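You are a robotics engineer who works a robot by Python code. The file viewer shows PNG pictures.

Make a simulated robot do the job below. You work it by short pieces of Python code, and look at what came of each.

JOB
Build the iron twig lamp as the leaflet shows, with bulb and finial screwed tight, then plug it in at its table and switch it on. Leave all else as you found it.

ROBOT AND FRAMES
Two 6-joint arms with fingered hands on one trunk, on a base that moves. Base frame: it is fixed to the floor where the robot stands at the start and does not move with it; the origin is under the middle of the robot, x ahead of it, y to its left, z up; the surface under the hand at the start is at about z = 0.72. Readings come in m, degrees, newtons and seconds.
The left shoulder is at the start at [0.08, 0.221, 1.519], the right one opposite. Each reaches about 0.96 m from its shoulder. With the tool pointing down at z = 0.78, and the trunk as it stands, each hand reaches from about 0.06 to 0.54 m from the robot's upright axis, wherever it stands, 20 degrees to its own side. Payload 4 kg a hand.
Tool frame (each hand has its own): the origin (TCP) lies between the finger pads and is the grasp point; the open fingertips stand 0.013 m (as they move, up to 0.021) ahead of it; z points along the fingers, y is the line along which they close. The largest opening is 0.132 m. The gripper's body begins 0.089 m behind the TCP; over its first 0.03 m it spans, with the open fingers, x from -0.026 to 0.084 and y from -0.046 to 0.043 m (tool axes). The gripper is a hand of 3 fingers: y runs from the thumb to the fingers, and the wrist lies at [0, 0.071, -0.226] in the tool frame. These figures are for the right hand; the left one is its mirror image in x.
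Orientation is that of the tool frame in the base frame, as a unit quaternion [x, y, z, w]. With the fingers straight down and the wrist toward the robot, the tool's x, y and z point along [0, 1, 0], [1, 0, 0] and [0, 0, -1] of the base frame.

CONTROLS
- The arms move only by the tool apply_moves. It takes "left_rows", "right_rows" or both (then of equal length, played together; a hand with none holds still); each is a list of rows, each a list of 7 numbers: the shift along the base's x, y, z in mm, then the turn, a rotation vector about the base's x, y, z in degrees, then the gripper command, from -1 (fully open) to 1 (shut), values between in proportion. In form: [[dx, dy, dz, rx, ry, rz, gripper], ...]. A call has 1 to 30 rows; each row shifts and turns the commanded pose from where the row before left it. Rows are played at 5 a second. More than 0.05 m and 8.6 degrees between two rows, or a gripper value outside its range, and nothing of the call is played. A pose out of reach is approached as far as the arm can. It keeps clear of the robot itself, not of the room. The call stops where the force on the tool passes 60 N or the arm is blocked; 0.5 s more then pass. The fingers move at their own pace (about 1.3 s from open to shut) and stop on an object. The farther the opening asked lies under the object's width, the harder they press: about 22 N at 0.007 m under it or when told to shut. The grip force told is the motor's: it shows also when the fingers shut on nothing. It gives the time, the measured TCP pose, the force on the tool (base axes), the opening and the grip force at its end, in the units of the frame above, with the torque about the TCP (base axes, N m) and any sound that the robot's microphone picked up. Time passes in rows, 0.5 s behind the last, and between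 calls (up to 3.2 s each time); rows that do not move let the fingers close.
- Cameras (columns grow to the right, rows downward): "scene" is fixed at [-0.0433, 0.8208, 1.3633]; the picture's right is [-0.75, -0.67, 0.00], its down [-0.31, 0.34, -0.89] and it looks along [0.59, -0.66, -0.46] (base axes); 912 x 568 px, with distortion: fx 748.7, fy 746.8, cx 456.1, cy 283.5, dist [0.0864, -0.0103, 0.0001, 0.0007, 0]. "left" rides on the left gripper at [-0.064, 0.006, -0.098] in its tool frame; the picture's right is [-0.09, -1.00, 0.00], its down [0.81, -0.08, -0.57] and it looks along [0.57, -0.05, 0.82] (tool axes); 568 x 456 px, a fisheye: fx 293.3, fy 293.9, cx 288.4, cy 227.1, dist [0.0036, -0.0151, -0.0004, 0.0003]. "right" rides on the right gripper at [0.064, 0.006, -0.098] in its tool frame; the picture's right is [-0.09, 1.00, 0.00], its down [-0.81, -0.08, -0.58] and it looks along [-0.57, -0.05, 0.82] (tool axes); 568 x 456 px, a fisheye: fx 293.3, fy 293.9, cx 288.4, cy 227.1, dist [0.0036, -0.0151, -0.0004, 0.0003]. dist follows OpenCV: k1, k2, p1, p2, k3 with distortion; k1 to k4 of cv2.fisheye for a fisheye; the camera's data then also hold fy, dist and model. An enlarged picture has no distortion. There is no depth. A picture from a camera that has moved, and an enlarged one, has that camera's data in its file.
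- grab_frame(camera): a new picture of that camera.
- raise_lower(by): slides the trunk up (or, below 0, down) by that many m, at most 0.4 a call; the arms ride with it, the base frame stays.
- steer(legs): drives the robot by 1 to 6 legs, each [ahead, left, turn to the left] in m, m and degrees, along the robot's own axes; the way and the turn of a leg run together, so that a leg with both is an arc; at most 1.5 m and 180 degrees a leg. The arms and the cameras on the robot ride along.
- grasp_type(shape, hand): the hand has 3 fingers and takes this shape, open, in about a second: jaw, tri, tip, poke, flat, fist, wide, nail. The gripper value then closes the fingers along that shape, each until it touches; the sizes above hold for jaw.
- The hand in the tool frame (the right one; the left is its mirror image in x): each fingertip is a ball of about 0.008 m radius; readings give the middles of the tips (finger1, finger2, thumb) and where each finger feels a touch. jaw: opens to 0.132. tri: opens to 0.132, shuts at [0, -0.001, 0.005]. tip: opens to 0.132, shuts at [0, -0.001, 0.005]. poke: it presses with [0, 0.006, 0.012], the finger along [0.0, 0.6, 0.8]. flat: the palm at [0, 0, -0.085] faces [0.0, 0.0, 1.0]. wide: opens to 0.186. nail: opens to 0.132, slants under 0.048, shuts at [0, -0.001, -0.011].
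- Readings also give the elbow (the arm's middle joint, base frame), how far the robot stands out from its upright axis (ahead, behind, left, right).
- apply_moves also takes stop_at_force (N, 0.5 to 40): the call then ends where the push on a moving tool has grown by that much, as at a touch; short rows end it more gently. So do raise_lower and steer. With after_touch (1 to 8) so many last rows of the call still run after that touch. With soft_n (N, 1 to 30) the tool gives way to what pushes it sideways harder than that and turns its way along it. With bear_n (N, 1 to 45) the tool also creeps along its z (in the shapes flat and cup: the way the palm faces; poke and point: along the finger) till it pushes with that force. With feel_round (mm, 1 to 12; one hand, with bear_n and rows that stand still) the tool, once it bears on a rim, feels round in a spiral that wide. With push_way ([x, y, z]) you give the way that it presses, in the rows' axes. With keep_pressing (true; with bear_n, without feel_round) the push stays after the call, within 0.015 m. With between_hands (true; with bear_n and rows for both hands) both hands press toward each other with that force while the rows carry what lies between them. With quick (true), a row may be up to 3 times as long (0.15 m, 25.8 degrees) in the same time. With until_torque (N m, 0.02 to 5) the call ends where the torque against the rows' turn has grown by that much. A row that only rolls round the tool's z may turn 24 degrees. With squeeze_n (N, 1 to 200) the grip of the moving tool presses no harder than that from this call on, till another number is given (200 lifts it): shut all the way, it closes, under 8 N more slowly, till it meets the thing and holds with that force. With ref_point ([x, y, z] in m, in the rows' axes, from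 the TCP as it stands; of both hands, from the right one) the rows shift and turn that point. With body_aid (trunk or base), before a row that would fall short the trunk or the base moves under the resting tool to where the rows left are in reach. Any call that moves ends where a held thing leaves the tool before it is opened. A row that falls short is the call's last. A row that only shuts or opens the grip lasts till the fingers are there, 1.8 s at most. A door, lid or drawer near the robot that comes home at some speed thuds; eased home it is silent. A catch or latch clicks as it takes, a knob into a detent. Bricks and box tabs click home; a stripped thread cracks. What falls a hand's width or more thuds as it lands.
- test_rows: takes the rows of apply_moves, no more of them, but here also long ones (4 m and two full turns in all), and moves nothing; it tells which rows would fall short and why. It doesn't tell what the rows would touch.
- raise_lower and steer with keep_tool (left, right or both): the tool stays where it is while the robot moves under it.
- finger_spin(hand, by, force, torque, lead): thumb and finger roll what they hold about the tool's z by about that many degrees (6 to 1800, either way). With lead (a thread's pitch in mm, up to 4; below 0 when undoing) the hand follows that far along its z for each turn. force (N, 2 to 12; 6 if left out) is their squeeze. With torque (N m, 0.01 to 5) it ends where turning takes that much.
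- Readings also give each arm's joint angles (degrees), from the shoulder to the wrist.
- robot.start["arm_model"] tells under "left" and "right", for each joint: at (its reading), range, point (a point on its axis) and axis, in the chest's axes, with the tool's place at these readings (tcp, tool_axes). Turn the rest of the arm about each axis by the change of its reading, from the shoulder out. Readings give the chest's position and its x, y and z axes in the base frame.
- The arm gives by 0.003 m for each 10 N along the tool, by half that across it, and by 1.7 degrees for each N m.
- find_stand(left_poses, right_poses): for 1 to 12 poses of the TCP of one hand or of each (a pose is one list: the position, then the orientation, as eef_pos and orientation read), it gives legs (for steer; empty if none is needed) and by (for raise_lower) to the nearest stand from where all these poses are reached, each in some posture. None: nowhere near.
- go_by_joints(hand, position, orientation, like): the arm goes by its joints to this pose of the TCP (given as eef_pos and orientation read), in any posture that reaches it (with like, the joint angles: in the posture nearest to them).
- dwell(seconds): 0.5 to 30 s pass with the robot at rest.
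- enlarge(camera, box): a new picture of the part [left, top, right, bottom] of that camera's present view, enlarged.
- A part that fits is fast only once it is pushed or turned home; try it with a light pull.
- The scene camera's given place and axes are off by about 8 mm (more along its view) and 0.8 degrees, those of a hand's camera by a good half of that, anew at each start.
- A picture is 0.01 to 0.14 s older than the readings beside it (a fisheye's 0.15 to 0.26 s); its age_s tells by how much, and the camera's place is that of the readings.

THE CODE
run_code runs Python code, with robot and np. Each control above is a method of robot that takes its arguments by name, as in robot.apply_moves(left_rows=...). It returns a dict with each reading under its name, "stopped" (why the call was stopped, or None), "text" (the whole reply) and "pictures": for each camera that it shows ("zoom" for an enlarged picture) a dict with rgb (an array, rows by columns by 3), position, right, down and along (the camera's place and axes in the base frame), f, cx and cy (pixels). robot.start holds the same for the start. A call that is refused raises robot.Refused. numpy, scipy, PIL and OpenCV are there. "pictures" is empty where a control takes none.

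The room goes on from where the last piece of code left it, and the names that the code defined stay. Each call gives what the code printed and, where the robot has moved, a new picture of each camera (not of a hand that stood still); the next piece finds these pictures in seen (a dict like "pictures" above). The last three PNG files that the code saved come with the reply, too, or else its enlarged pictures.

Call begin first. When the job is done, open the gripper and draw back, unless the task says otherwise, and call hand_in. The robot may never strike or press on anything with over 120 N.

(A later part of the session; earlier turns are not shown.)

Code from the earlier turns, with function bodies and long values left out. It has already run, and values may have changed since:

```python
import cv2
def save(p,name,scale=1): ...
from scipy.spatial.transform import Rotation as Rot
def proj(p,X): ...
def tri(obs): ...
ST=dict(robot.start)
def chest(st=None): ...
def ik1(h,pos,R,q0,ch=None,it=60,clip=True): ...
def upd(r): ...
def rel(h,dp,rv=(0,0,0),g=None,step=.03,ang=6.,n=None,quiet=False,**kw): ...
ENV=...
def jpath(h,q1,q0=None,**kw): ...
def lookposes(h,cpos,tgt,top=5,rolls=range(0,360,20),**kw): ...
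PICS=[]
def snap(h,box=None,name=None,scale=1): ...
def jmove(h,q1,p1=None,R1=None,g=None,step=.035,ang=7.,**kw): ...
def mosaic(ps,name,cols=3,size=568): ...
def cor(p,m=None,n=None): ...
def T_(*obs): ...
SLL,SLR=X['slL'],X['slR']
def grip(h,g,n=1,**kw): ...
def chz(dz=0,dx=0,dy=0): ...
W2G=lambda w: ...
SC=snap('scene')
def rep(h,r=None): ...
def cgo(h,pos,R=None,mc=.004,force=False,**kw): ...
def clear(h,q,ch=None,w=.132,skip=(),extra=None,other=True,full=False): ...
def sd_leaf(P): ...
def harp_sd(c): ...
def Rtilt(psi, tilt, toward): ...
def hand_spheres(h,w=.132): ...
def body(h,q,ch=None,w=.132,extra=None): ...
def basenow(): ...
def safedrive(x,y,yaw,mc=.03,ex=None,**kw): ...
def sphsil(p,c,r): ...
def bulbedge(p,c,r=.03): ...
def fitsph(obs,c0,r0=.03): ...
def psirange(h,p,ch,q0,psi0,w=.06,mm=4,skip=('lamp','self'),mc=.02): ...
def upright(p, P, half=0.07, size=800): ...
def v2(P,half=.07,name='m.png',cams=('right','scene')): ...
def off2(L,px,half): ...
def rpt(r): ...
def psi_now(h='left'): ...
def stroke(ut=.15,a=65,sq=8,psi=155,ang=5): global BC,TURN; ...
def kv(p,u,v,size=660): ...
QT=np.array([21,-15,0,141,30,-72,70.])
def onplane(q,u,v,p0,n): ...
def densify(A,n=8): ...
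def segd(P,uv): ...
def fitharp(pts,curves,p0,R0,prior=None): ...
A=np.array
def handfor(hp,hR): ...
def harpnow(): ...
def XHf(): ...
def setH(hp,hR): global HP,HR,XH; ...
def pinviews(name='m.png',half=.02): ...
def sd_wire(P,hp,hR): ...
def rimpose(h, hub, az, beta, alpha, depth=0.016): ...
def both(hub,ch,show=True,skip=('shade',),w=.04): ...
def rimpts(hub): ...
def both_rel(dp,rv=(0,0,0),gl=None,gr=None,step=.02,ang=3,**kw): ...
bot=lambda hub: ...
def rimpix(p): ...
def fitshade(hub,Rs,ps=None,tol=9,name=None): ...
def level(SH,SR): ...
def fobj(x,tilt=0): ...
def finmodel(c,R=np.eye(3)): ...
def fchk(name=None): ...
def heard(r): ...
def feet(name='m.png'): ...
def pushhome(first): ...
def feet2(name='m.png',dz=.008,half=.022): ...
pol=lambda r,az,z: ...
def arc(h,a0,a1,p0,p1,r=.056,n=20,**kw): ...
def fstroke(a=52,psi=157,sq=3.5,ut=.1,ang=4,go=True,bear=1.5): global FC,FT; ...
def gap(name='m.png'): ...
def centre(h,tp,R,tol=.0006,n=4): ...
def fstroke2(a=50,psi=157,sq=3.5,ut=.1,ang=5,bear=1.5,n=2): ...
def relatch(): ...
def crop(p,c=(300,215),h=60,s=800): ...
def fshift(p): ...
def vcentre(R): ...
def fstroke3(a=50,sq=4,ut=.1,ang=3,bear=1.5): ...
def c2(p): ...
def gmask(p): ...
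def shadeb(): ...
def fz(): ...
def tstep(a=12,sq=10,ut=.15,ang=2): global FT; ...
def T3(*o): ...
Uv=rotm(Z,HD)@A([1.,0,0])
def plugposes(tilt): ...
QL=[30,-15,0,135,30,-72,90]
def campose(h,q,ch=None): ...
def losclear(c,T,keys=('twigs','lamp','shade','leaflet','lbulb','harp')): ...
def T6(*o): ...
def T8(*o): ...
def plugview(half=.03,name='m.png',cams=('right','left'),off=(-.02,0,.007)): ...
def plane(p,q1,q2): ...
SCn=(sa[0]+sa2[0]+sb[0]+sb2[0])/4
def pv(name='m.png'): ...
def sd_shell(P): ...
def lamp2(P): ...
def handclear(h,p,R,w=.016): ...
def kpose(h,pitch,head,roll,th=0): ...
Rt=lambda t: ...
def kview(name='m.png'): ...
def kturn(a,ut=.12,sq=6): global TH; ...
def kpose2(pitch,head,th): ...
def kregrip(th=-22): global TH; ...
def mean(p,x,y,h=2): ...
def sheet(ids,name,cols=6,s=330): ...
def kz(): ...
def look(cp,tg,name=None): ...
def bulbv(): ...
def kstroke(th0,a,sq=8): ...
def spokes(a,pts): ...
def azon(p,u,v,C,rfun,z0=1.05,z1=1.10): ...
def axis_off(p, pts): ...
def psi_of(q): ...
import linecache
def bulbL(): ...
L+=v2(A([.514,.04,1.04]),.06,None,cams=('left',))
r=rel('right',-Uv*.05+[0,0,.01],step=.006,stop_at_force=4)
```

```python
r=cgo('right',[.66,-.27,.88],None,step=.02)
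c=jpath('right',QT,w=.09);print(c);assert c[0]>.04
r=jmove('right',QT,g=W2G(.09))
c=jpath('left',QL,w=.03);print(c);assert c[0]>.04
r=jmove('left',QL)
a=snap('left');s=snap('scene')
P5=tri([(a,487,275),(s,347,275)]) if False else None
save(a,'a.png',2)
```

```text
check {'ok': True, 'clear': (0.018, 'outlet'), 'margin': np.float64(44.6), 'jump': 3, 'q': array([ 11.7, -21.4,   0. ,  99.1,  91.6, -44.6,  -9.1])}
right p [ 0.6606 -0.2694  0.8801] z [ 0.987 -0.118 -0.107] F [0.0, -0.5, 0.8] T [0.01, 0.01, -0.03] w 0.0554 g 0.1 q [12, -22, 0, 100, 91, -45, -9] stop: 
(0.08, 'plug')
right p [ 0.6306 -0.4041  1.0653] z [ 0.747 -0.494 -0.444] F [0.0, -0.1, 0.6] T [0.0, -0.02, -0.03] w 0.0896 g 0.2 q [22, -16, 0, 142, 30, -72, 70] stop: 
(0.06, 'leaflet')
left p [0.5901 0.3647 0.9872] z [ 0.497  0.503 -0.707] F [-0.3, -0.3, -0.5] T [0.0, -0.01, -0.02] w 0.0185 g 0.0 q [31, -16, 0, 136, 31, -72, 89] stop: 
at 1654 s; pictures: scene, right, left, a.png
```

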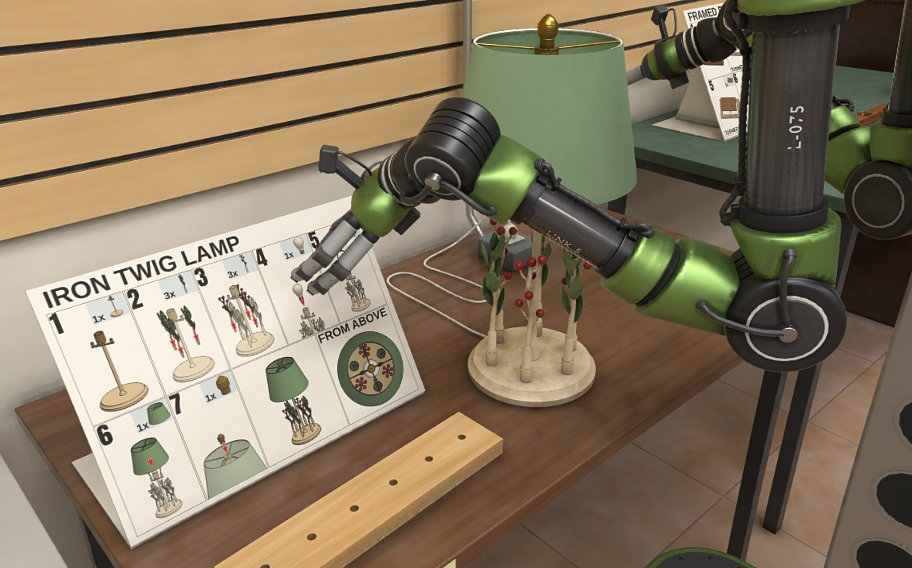

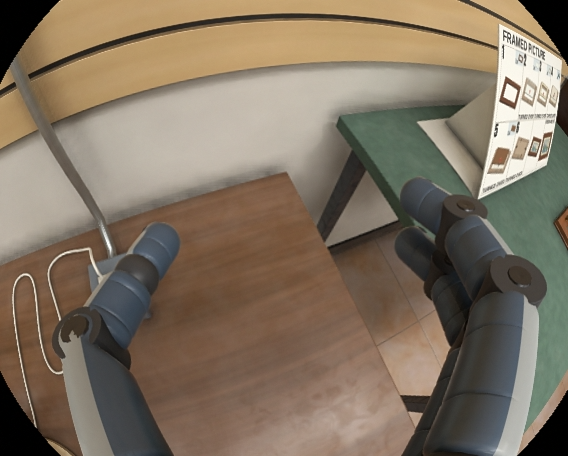

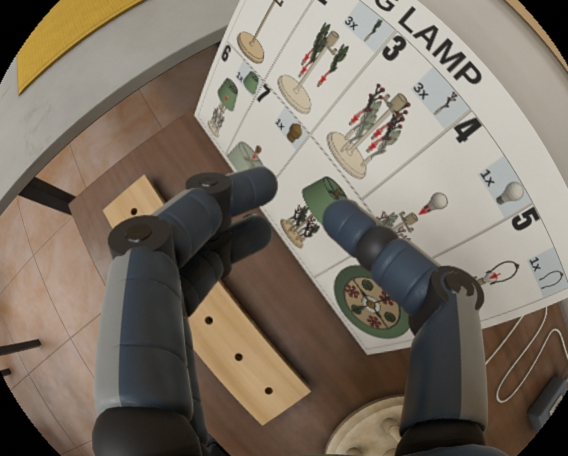

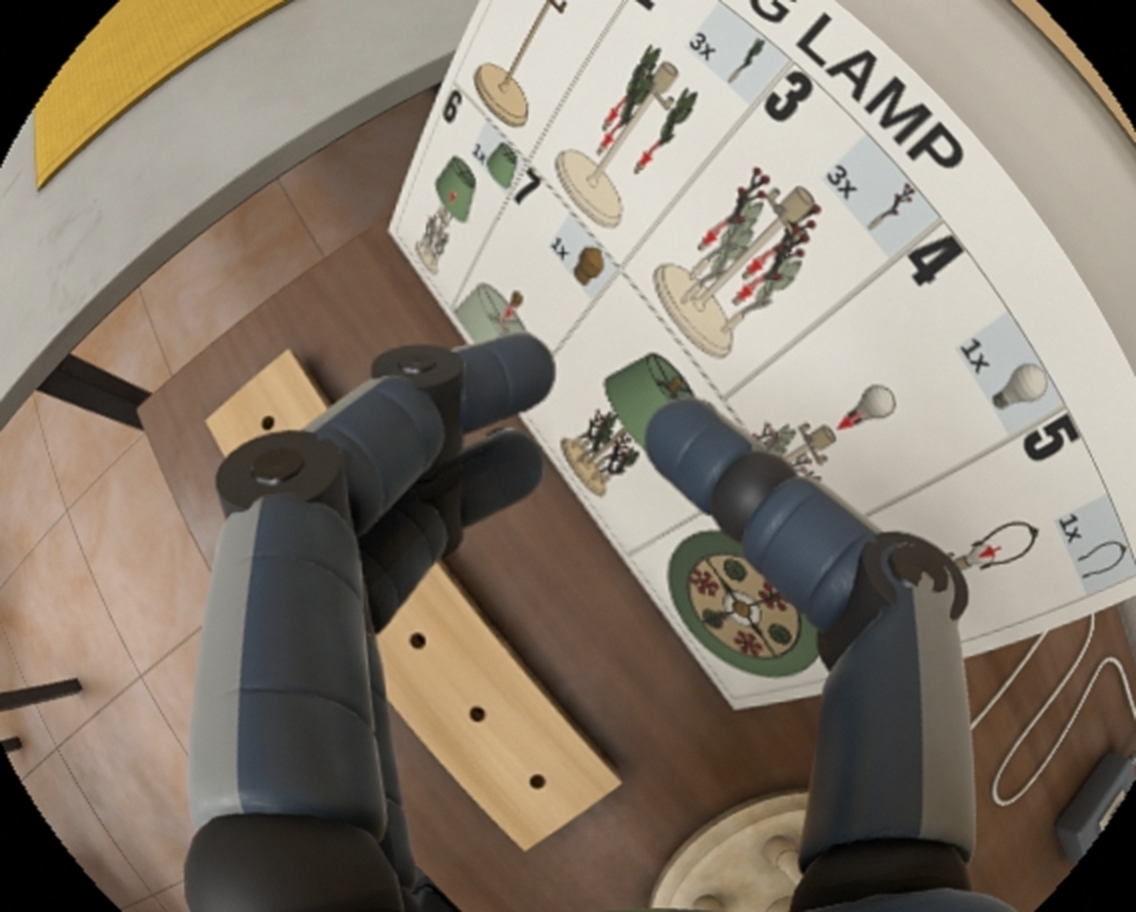

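```python
P5,e=T_((a,494,276),(SC,350,272));print(P5,e)
n5=A([-.874,.07,.486])
best=[]
for off in ([0,.02,0],[0,.05,0],[0,.05,.04],[0,.08,.03]):
    o=lookposes('left',P5+n5*.2+off,P5+[0,.0,-.04],top=3,w=.02)
    best+=[k for k in o if k['path'][0]>.03 and k['q'][5]<0]
best.sort(key=lambda k:k['d']);print([(k['d'],k['path']) for k in best])
```

```text
[0.7105 0.2179 0.8893] [2.9, 2.9]
320 [0.63  0.236 0.917] [ 24. -25.   0. 104. 111. -53.   4.] (0.05, 'twigs') 41 86 (0.029, 'shade')
280 [0.629 0.238 0.916] [ -1. -27.   0. 111.  24.  16. 123.] (0.017, 'twigs') 36 88 (0.008, 'shade')
340 [0.63  0.234 0.918] [ 34. -21.   0. 101.  97. -73.  -1.] (0.049, 'leaflet') 42 90 (0.044, 'leaflet')
260 [0.626 0.253 0.916] [  4. -27.   0. 117.  52.   7. 110.] (0.018, 'shade') 30 79 (0.012, 'shade')
320 [0.628 0.251 0.92 ] [ 35. -21.   0. 100. 104. -72.  11.] (0.053, 'leaflet') 43 79 (0.048, 'leaflet')
300 [0.628 0.252 0.919] [ 26. -26.   0. 106. 115. -50.  17.] (0.054, 'leaflet') 40 84 (0.03, 'shade')
320 [0.619 0.254 0.948] [ 37. -23.   0. 112.  94. -71.  24.] (0.055, 'shade') 35 65 (0.052, 'shade')
300 [0.619 0.255 0.947] [ 27. -28.   0. 117.  98. -46.  35.] (0.034, 'shade') 30 67 (0.027, 'shade')
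340 [0.619 0.252 0.948] [ 42. -17.   0. 107.  88. -90.  14.] (0.072, 'shade') 25 75 (0.067, 'leaflet')
260 [0.617 0.273 0.94 ] [ 19. -28.   0. 123.  75. -18.  87.] (0.035, 'shade') 24 55 (0.033, 'shade')
320 [0.618 0.27  0.943] [ 44. -17.   0. 104.  97. -87.  23.] (0.074, 'leaflet') 28 66 (0.066, 'leaflet')
280 [0.618 0.272 0.942] [ 29. -27.   0. 117.  99. -41.  50.] (0.048, 'shade') 30 68 (0.041, 'shade')
[(55, (0.033, 'shade')), (65, (0.052, 'shade')), (66, (0.066, 'leaflet')), (68, (0.041, 'shade')), (75, (0.067, 'leaflet')), (79, (0.048, 'leaflet')), (90, (0.044, 'leaflet'))]
at 1654 s; pictures: none, as the robot has not moved
```

```python
k=best[2];r=jmove('left',k['q'],k['p'],k['R'],step=.02,ang=5)
a=snap('left',name='a.png',scale=1.5)
print(proj(cor(a),P5))
```

```text
left p [0.6201 0.272  0.9424] z [ 0.976 -0.106 -0.189] F [-0.6, 0.4, 0.8] T [-0.02, 0.0, 0.01] w 0.0185 g 0.0 q [45, -17, 0, 105, 97, -88, 23] stop: 
[[317.9751 203.4985]]
at 1658 s; pictures: scene, left, a.png
```

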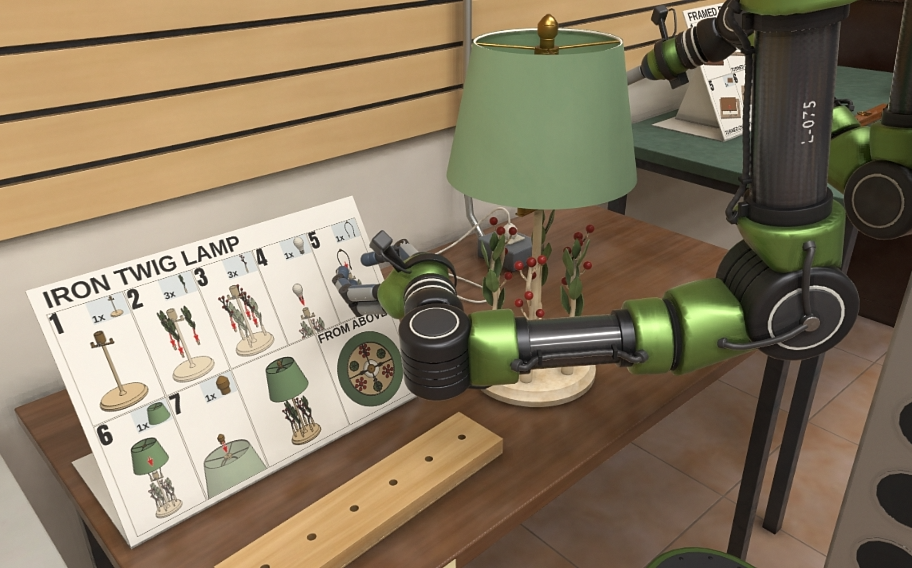

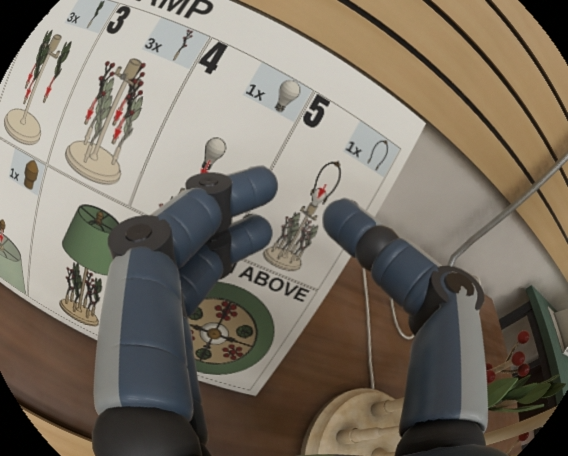

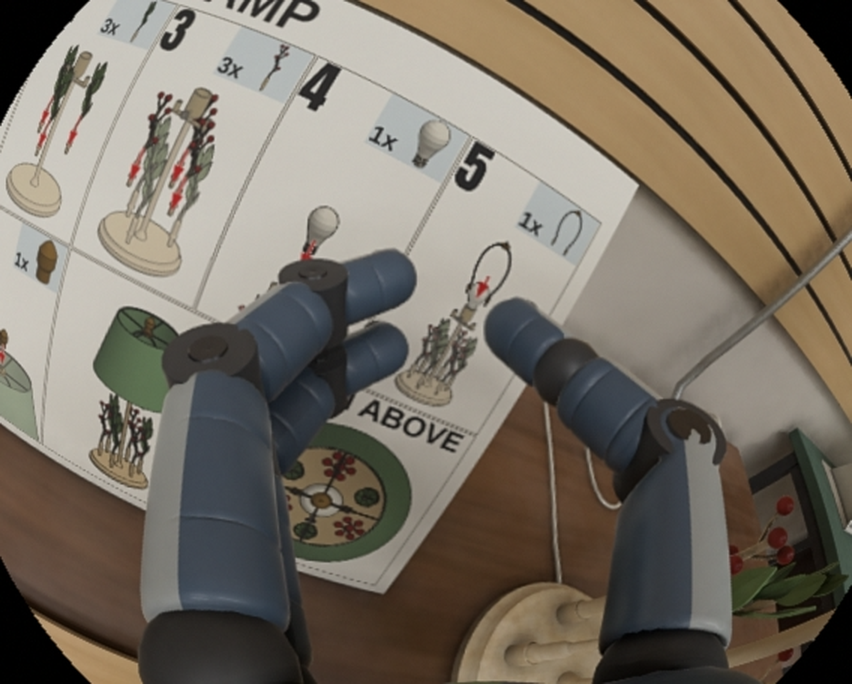

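```python
Z5=snap('left',[281,154,357,230]);Z6=snap('left',[292,178,338,224]);Z7=snap('left',[262,72,312,122])
def rotup(p,ang,s=2):
    im=cv2.resize(p['rgb'],None,fx=s,fy=s,interpolation=cv2.INTER_CUBIC);h=im.shape[0]
    return cv2.warpAffine(im,cv2.getRotationMatrix2D((h/2,h/2),ang,1),(h,h),flags=cv2.INTER_CUBIC)
save(rotup(Z5,27),'a.png');save(rotup(Z6,27),'b.png');save(PICS[245],'c.png',1.6)
```

```text
at 1658 s; pictures: a.png, b.png, c.png
```

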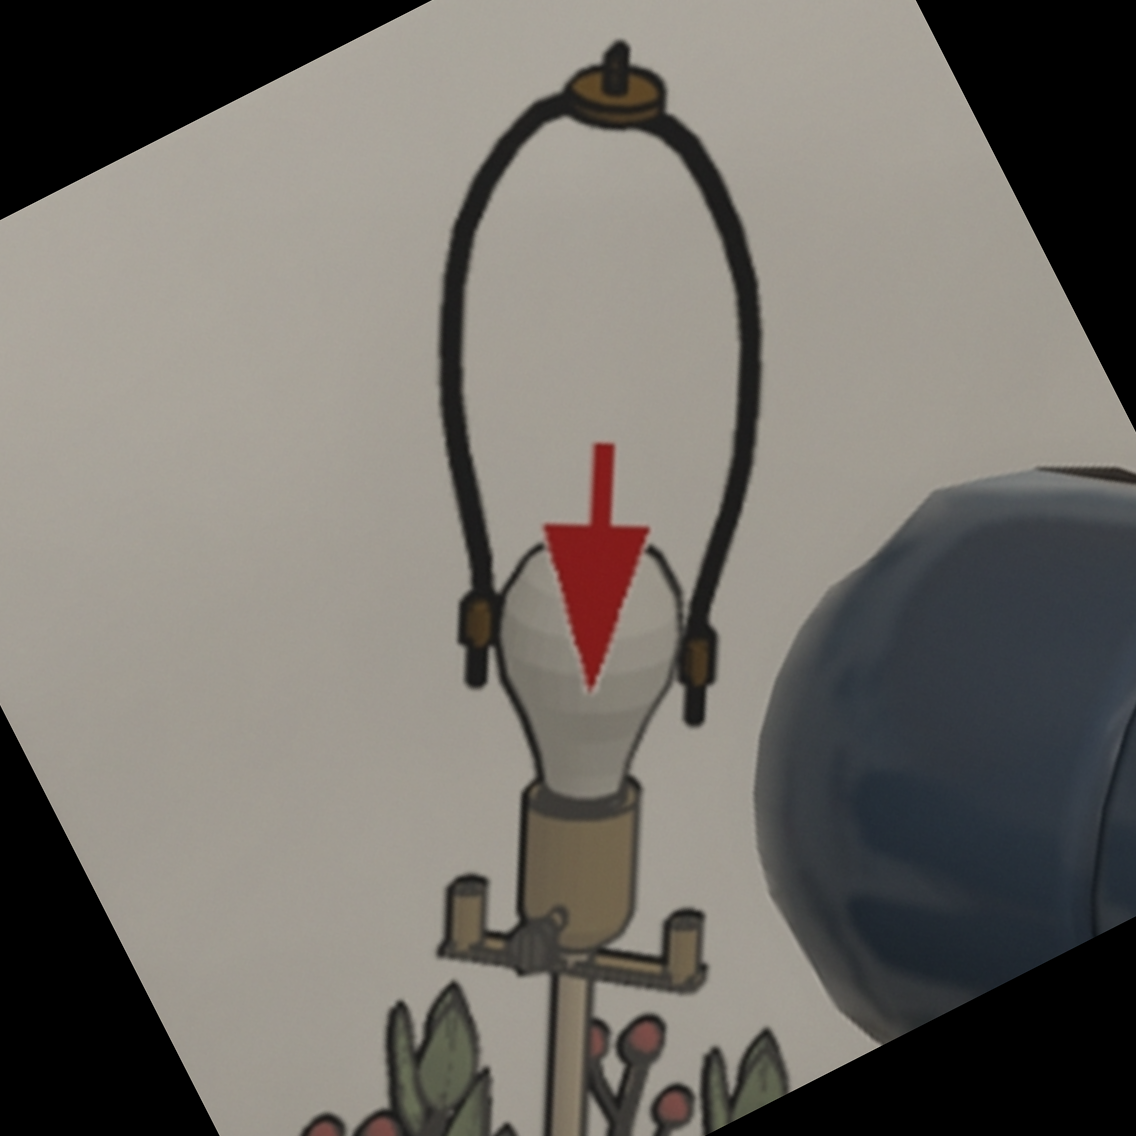

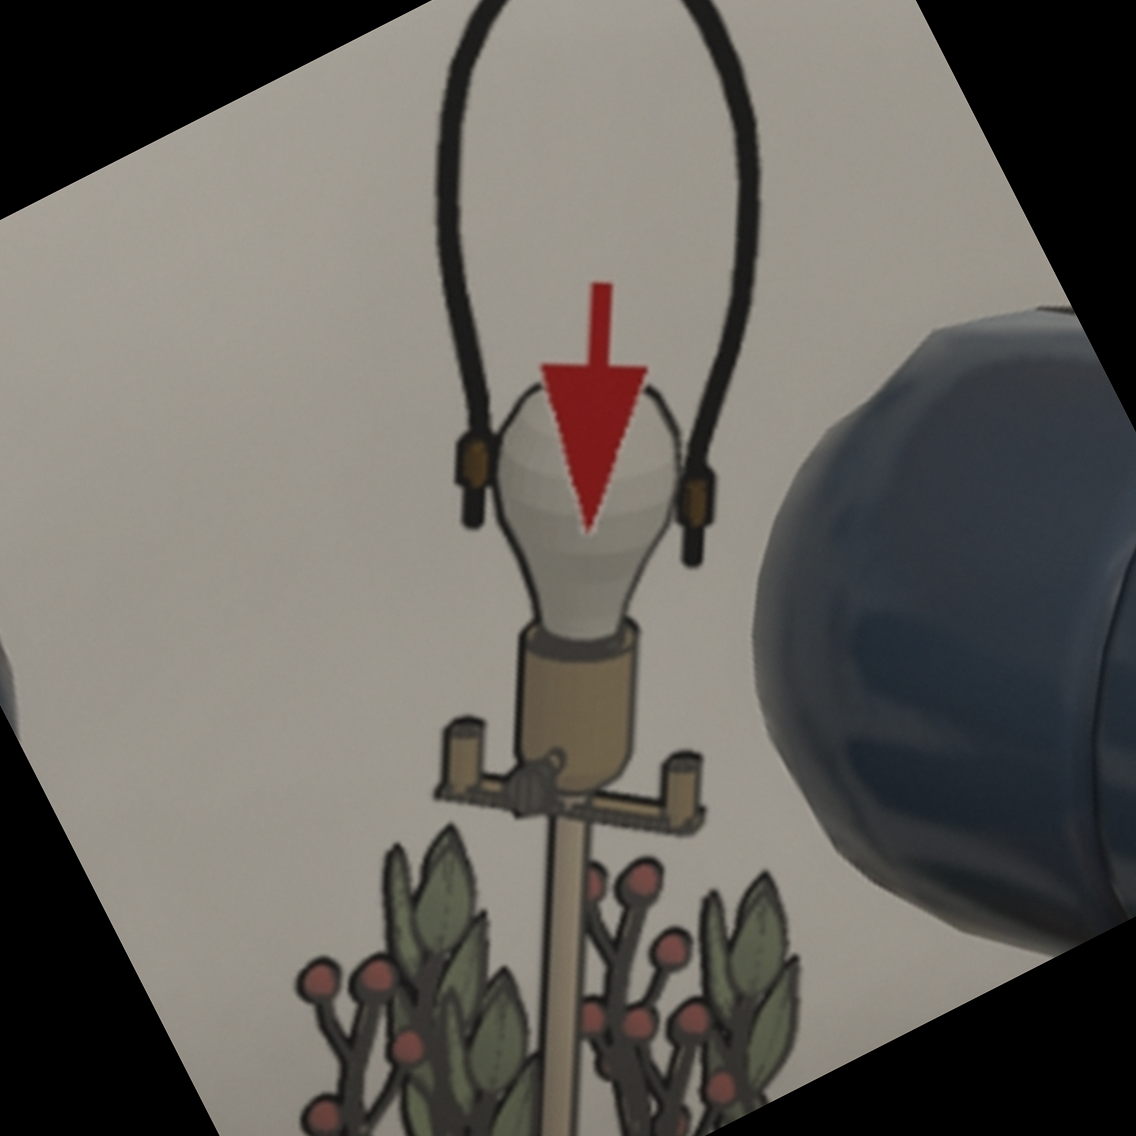

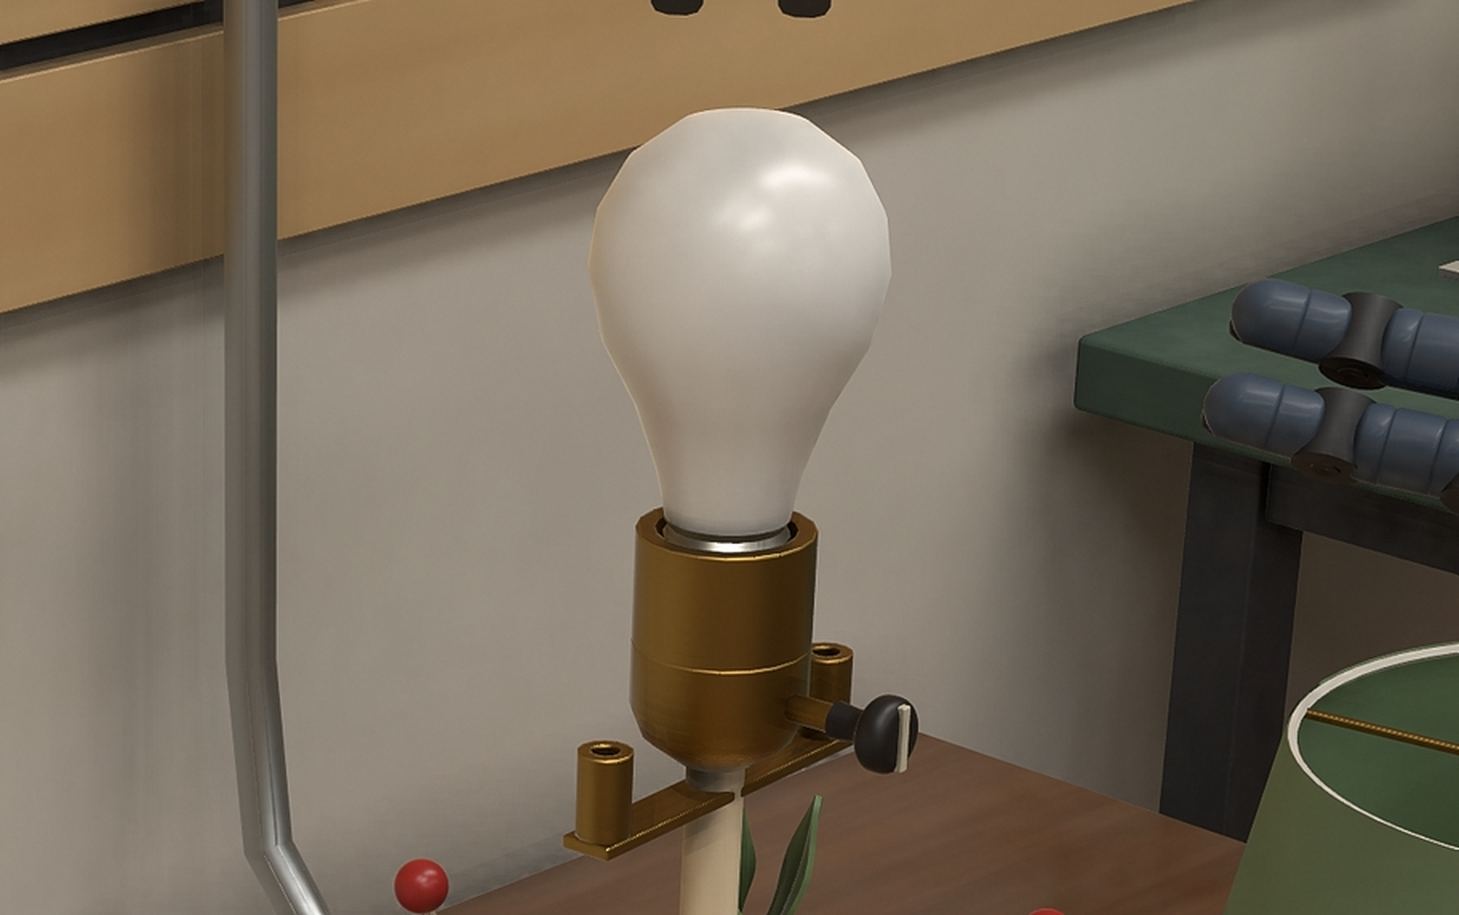

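```python
c=jpath('left',QL,w=.03);print(c);assert c[0]>.04
r=jmove('left',QL,step=.02,ang=5)
dz=1.52-ST['chest position'][2]
for h in('left','right'):
    c=min(clear(h,ST[h+'_joint angles'],ch=chz(dz*t),w=ST[h+'_width'],other=False) for t in np.linspace(0,1,10));print(h,c);assert c[0]>.04
r=upd(robot.raise_lower(by=float(dz)));rpt(r)
r=safedrive(-.15,-.05,0);print(heard(r),r['stopped'])
a=snap('left',name='a.png',scale=1.5)
```

```text
(0.066, 'leaflet')
left p [0.5891 0.3638 0.9882] z [ 0.495  0.507 -0.706] F [0.1, -0.2, -0.3] T [0.0, 0.05, 0.01] w 0.0185 g 0.1 q [31, -16, 0, 136, 30, -72, 90] stop: 
left (0.099, 'shade')
right (0.223, 'shade')
left (0.127, 'shade')
right (0.243, 'wall')
drive None [-0.1526, -0.0454, -0.1] [-0.1467, -0.0515, 1.5195]
[] None
at 1666 s; pictures: scene, right, left, a.png
```

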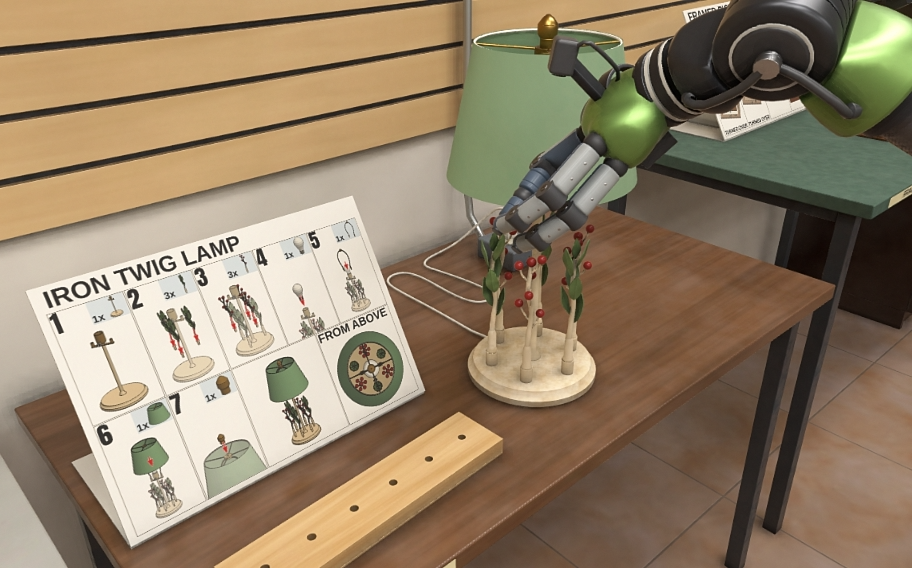

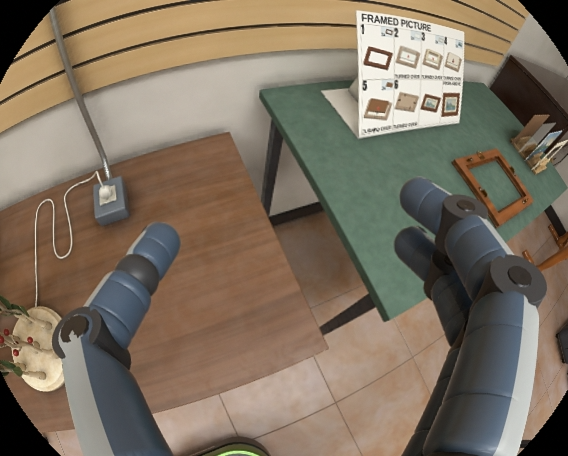

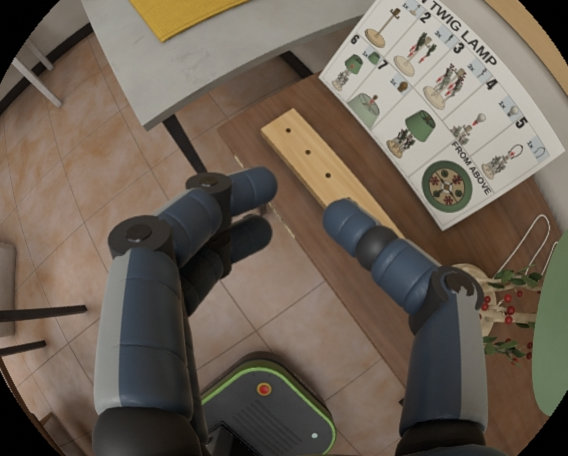

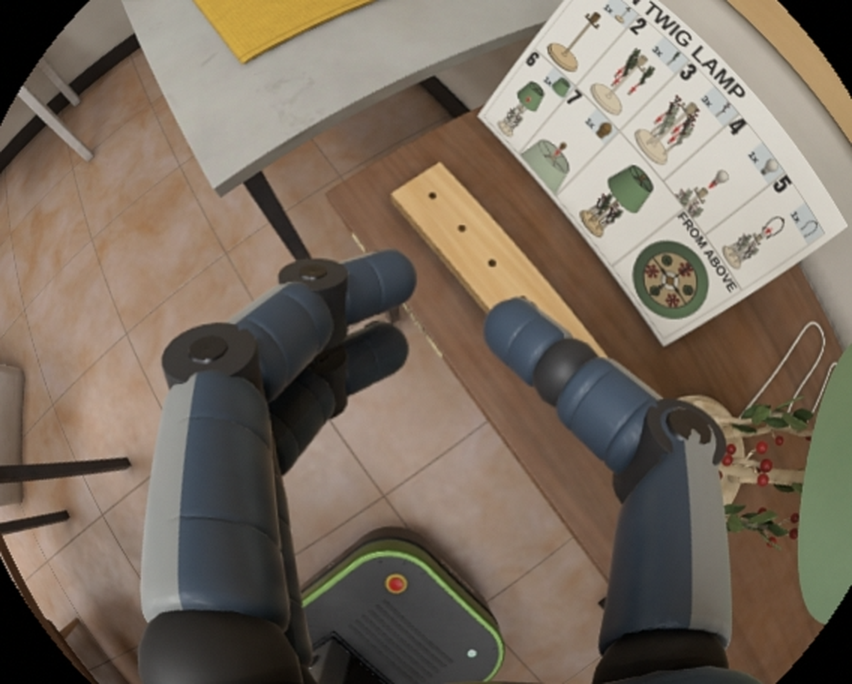

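```python
best=[]
for cp_ in ([.12,.33,.88],[.15,.35,.8],[.1,.4,.9],[.15,.3,.95]):
    o=lookposes('left',cp_,[.45,.35,.55],top=3,w=.02)
    best+=[k for k in o if k['path'][0]>.03 and k['q'][5]<0]
best.sort(key=lambda k:k['d']);print([(k['d'],k['path']) for k in best])
print(list(ENV.keys()))
```

```text
300 [0.205 0.339 0.799] [ 54. -15.   0.  50. 127. -71. -22.] (0.149, 'table') 37 111 (0.128, 'table')
240 [0.202 0.339 0.796] [  7. -22.   0.  77.  66.  42. 120.] (0.153, 'table') 44 114 (0.127, 'table')
220 [0.201 0.338 0.795] [  9. -21.   0.  83.  95.  43. 107.] (0.152, 'table') 45 116 (0.132, 'table')
200 [0.238 0.352 0.722] [ 18.  -9.   0.  63.  97.  35. 121.] (0.099, 'table') 51 107 (0.06, 'table')
180 [0.238 0.351 0.721] [ 24.  -7.   0.  66. 128.  37. 102.] (0.095, 'table') 36 110 (0.066, 'table')
220 [0.239 0.353 0.722] [ 14.  -9.   0.  55.  65.  39. 140.] (0.099, 'table') 32 112 (0.055, 'table')
220 [0.182 0.392 0.815] [ 37. -25.   0.  89.  73.   8. 110.] (0.184, 'table') 41 80 (0.174, 'table')
280 [0.185 0.392 0.818] [ 72. -17.   0.  63. 110. -73.   8.] (0.182, 'table') 35 81 (0.168, 'table')
300 [0.185 0.391 0.819] [ 81.  -8.   0.  51.  94. -91.  -6.] (0.183, 'table') 24 96 (0.16, 'table')
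320 [0.223 0.314 0.858] [ 47. -26.   0.  78. 112. -57. -14.] (0.172, 'table') 40 104 (0.153, 'shade')
280 [0.221 0.316 0.857] [  4. -27.   0.  85.  42.  34. 109.] (0.173, 'table') 39 106 (0.139, 'shade')
300 [0.222 0.315 0.858] [ 22. -28.   0.  81. -21.  35. 148.] (0.173, 'table') 24 107 (0.173, 'table')
[(81, (0.168, 'table')), (96, (0.16, 'table')), (104, (0.153, 'shade')), (111, (0.128, 'table'))]
['table', 'wall', 'leaflet', 'twigs', 'lamp', 'outlet', 'table2', 'self', 'stand', 'table3', 'plug', 'board', 'lbulb', 'harp', 'shade']
at 1666 s; pictures: none, as the robot has not moved
```

```python
k=best[0];r=jmove('left',k['q'],k['p'],k['R'],step=.025,ang=6)
a=snap('left',name='a.png',scale=1.7)
L=v2(A([.40,.40,.70]),.14,'m.png',cams=('left',))
```

```text
left p [0.1825 0.3925 0.82  ] z [ 0.724  0.472 -0.503] F [0.6, 0.0, 0.9] T [0.01, -0.02, 0.01] w 0.0185 g 0.0 q [73, -18, 0, 64, 109, -73, 9] stop:
at 1672 s; pictures: scene, right, left, a.png, m.png
```

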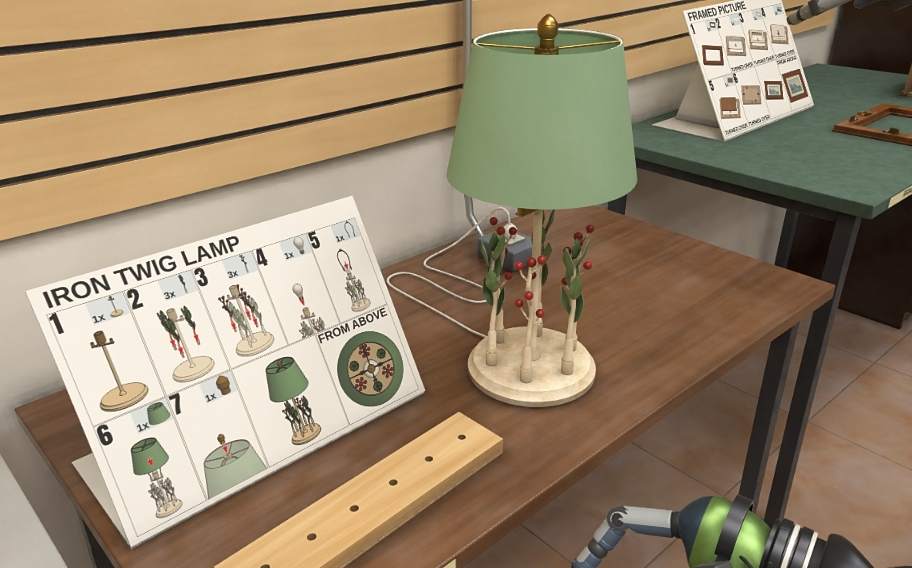

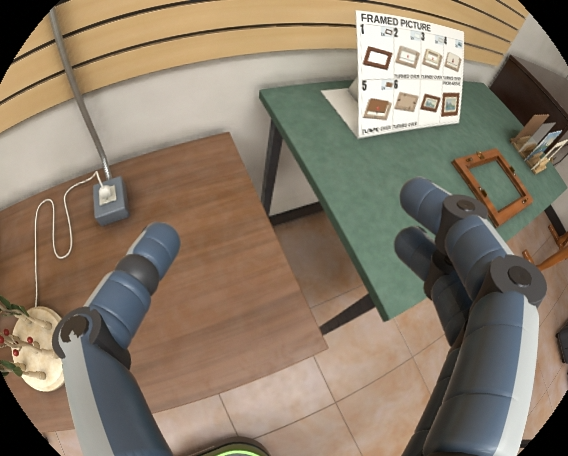

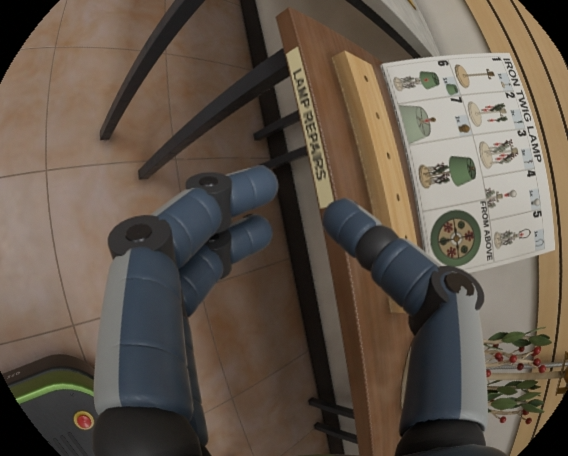

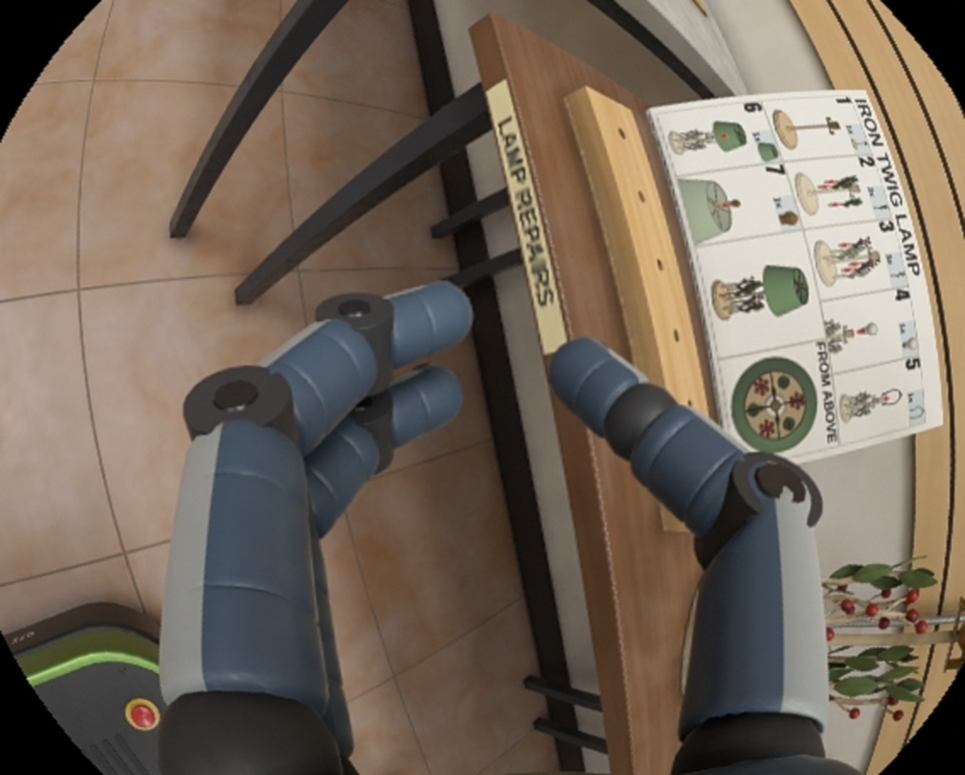

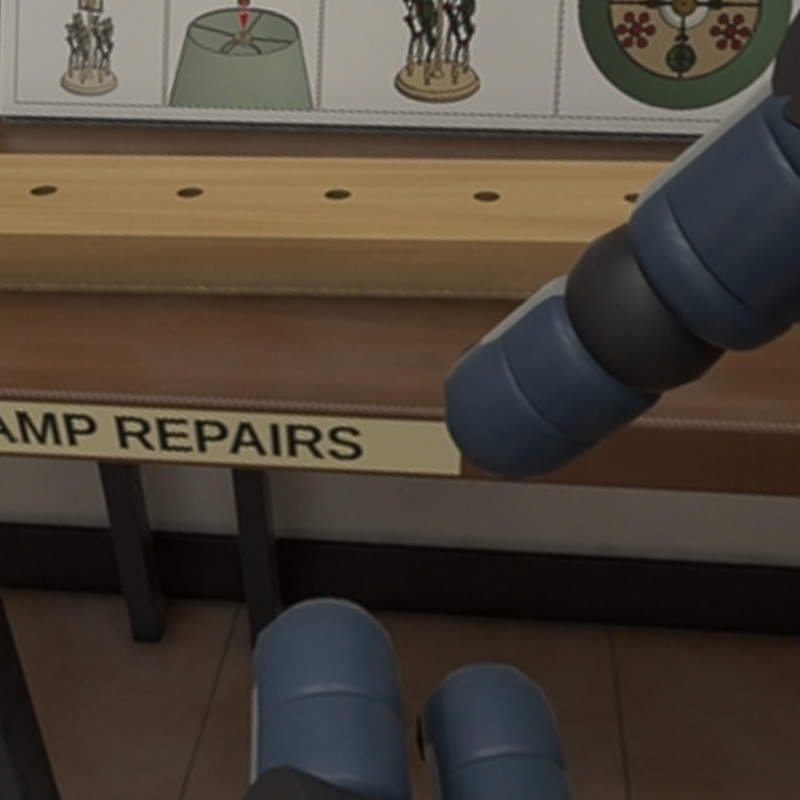

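```python
c=jpath('left',QL,w=.03);print(c);assert c[0]>.05
r=jmove('left',QL,step=.025,ang=6)
best=[]
for cp_ in ([.22,.12,1.0],[.24,.16,.99],[.2,.18,1.0],[.22,.08,1.01]):
    o=lookposes('left',cp_,[.5,.04,.95],top=3,w=.02)
    best+=[k for k in o if k['path'][0]>.04 and k['q'][5]<0]
best.sort(key=lambda k:k['d']);print([(k['d'],k['path']) for k in best])
k=best[0];r=jmove('left',k['q'],k['p'],k['R'],step=.02,ang=6)
L=v2(A([.5,.04,1.02]),.06,'m.png',cams=('left',))
```

```text
(0.173, 'table')
left p [0.3066 0.3608 1.1264] z [ 0.495  0.504 -0.708] F [0.7, -0.3, -0.4] T [-0.02, 0.0, 0.0] w 0.0185 g 0.0 q [31, -15, 0, 136, 31, -72, 90] stop: 
160 [0.331 0.088 0.976] [-14. -20.   0. 115. 149.  60. 118.] (0.062, 'shade') 15 132 (0.016, 'shade')
180 [0.331 0.089 0.976] [-24. -20.   0. 112. 126.  62. 124.] (0.067, 'shade') 35 135 (0.007, 'shade')
200 [0.332 0.09  0.976] [-33. -19.   0. 106. 105.  67. 127.] (0.067, 'shade') 41 139 (-0.004, 'shade')
180 [0.346 0.112 0.969] [-12. -21.   0. 111. 134.  43. 111.] (0.068, 'shade') 30 116 (0.016, 'shade')
200 [0.347 0.113 0.97 ] [-21. -22.   0. 106. 104.  45. 126.] (0.065, 'shade') 41 118 (0.008, 'shade')
220 [0.347 0.114 0.971] [-27. -21.   0.  99.  79.  51. 135.] (0.059, 'shade') 37 124 (0.004, 'shade')
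180 [0.305 0.132 0.978] [ -9. -28.   0. 117. 137.  41. 107.] (0.096, 'shade') 27 114 (0.057, 'shade')
200 [0.306 0.133 0.979] [-19. -29.   0. 112. 104.  44. 125.] (0.099, 'shade') 35 116 (0.042, 'shade')
220 [0.307 0.134 0.98 ] [-27. -28.   0. 105.  78.  51. 136.] (0.095, 'shade') 36 123 (0.033, 'shade')
20 [0.335 0.061 0.989] [  7. -13.   0.  72. -75.  67. 113.] (0.05, 'shade') 48 139 (0.018, 'shade')
40 [0.334 0.06  0.988] [ 12. -15.   0.  82. -96.  66. 115.] (0.049, 'shade') 49 139 (0.012, 'shade')
0 [0.335 0.063 0.99 ] [ -2. -11.   0.  64. -50.  68. 110.] (0.053, 'shade') 47 140 (0.02, 'shade')
[]
Traceback (most recent call last):
  File "code345", line 8, in <module>
    k=best[0];r=jmove('left',k['q'],k['p'],k['R'],step=.02,ang=6)
      ~~~~^^^
IndexError: list index out of range
at 1676 s; pictures: scene, left
```

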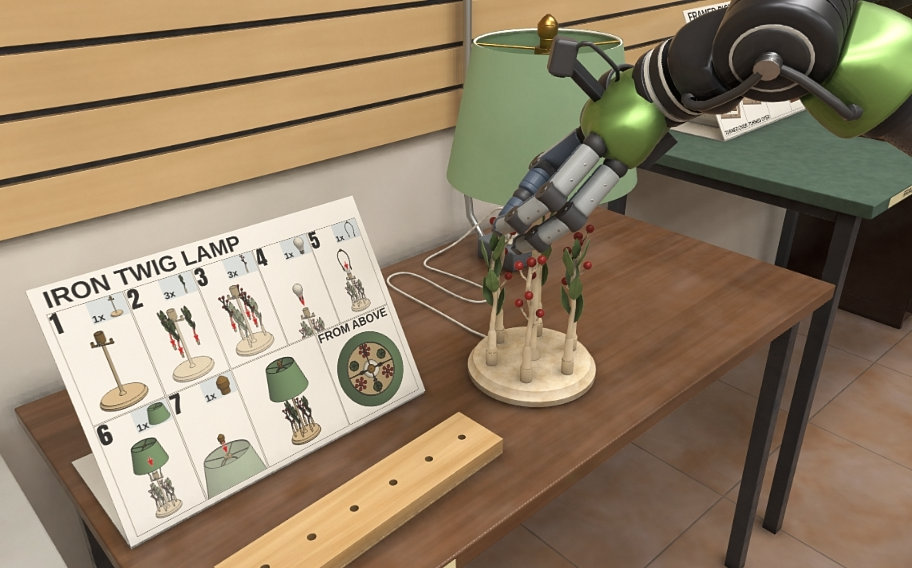

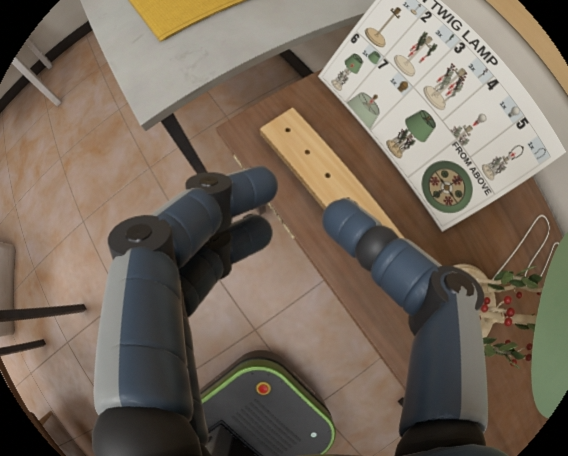

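```python
st=PICS[708]['st'];print(st['robot x, y, heading'],st['chest position'],st['right_joint angles'],st['right_eef_pos'])
dz=st['chest position'][2]-ST['chest position'][2]
for h in('left','right'):
    c=min(clear(h,ST[h+'_joint angles'],ch=chz(dz*t),w=ST[h+'_width'],other=False) for t in np.linspace(0,1,10));print(h,c);assert c[0]>.04
r=upd(robot.raise_lower(by=float(dz)));rpt(r)
r=safedrive(st['robot x, y, heading'][0],st['robot x, y, heading'][1],0);print(heard(r))
Rg_=Rot.from_quat(st['right_orientation']).as_matrix()
q1,ok=ik1('right',A([.31,-.12,.987]),Rg_,st['right_joint angles'],chest());print(q1,ok)
c=jpath('right',q1,w=.091);print(c)
```

```text
[-0.1356, -0.1301, 0.3] [-0.133, -0.129, 1.579] [-12.5, 4.4, 0.0, 45.3, 100.7, -72.5, -70.4] [0.3488, -0.0726, 0.9872]
left (0.212, 'shade')
right (0.296, 'self')
left (0.154, 'shade')
right (0.316, 'table2')
drive None [-0.1298, -0.1314, 0.3] [-0.1327, -0.1276, 1.5789]
[]
[ -4.3856  -2.4712   0.      52.646   95.0221 -78.8302 -68.7442] True
(0.101, 'shade')
at 1679 s; pictures: scene, right, left
```

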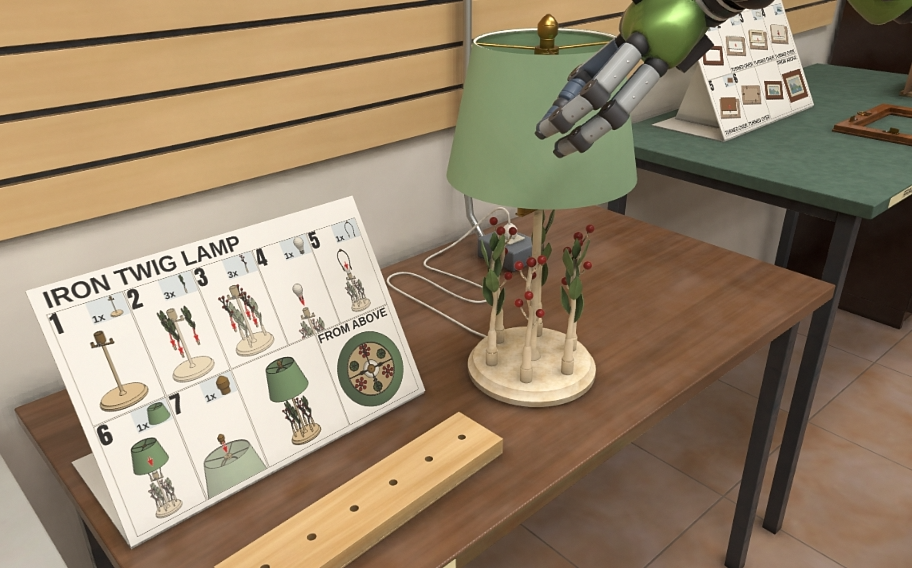

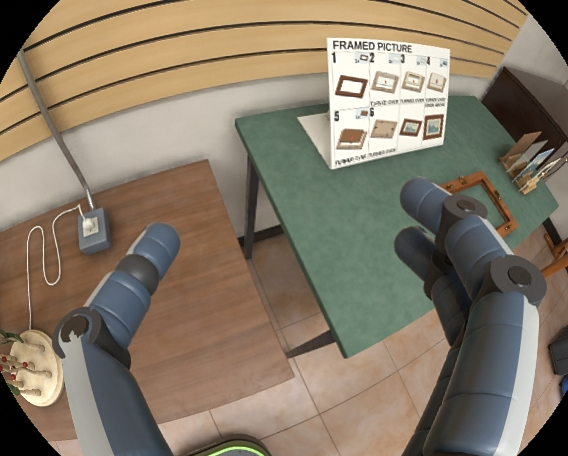

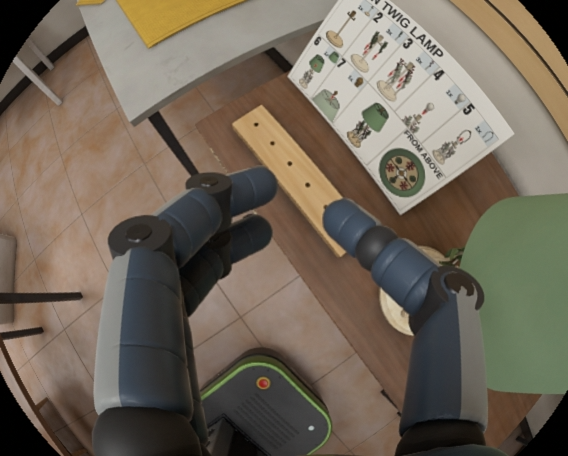

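```python
r=jmove('right',q1,step=.025,ang=6);assert not r['stopped']
r=cgo('right',st['right_eef_pos'],Rg_,step=.015,mc=.02)
now=v2(SLR+[0,0,.006],.016,None,cams=('right',))[0]
kn=v2(A([.495,.04,1.025]),.06,None,cams=('right',))[0]
olds=[(p['id'],p['st']['clock'],p['st'].get('heard'),round(p['f'])) for p in PICS[690:716] if p['cam']=='right' and p['f']>400];print(olds)
```

```text
right p [ 0.3108 -0.1233  0.9866] z [0.658 0.706 0.261] F [0.0, 0.4, -0.2] T [0.03, -0.01, -0.01] w 0.0896 g 0.1 q [-4, -3, 0, 54, 95, -79, -68] stop: 
  check {'ok': True, 'clear': (0.062, 'shade'), 'margin': np.float64(36.7), 'jump': 2, 'q': array([-12.9,   5.6,   0. ,  43.1, 101.1, -72.6, -71.2])}
right p [ 0.3476 -0.0736  0.9867] z [0.658 0.703 0.269] F [-0.1, 0.0, -0.6] T [0.0, 0.03, 0.01] w 0.0896 g 0.2 q [-13, 5, 0, 44, 102, -72, -71] stop: 
[(699, 1264.6, 'pop', 2119), (707, 1277.3, 'snap', 2119), (711, 1277.3, 'snap', 1269)]
at 1687 s; pictures: scene, right, 2330_zoom.png, 2332_zoom.png
```

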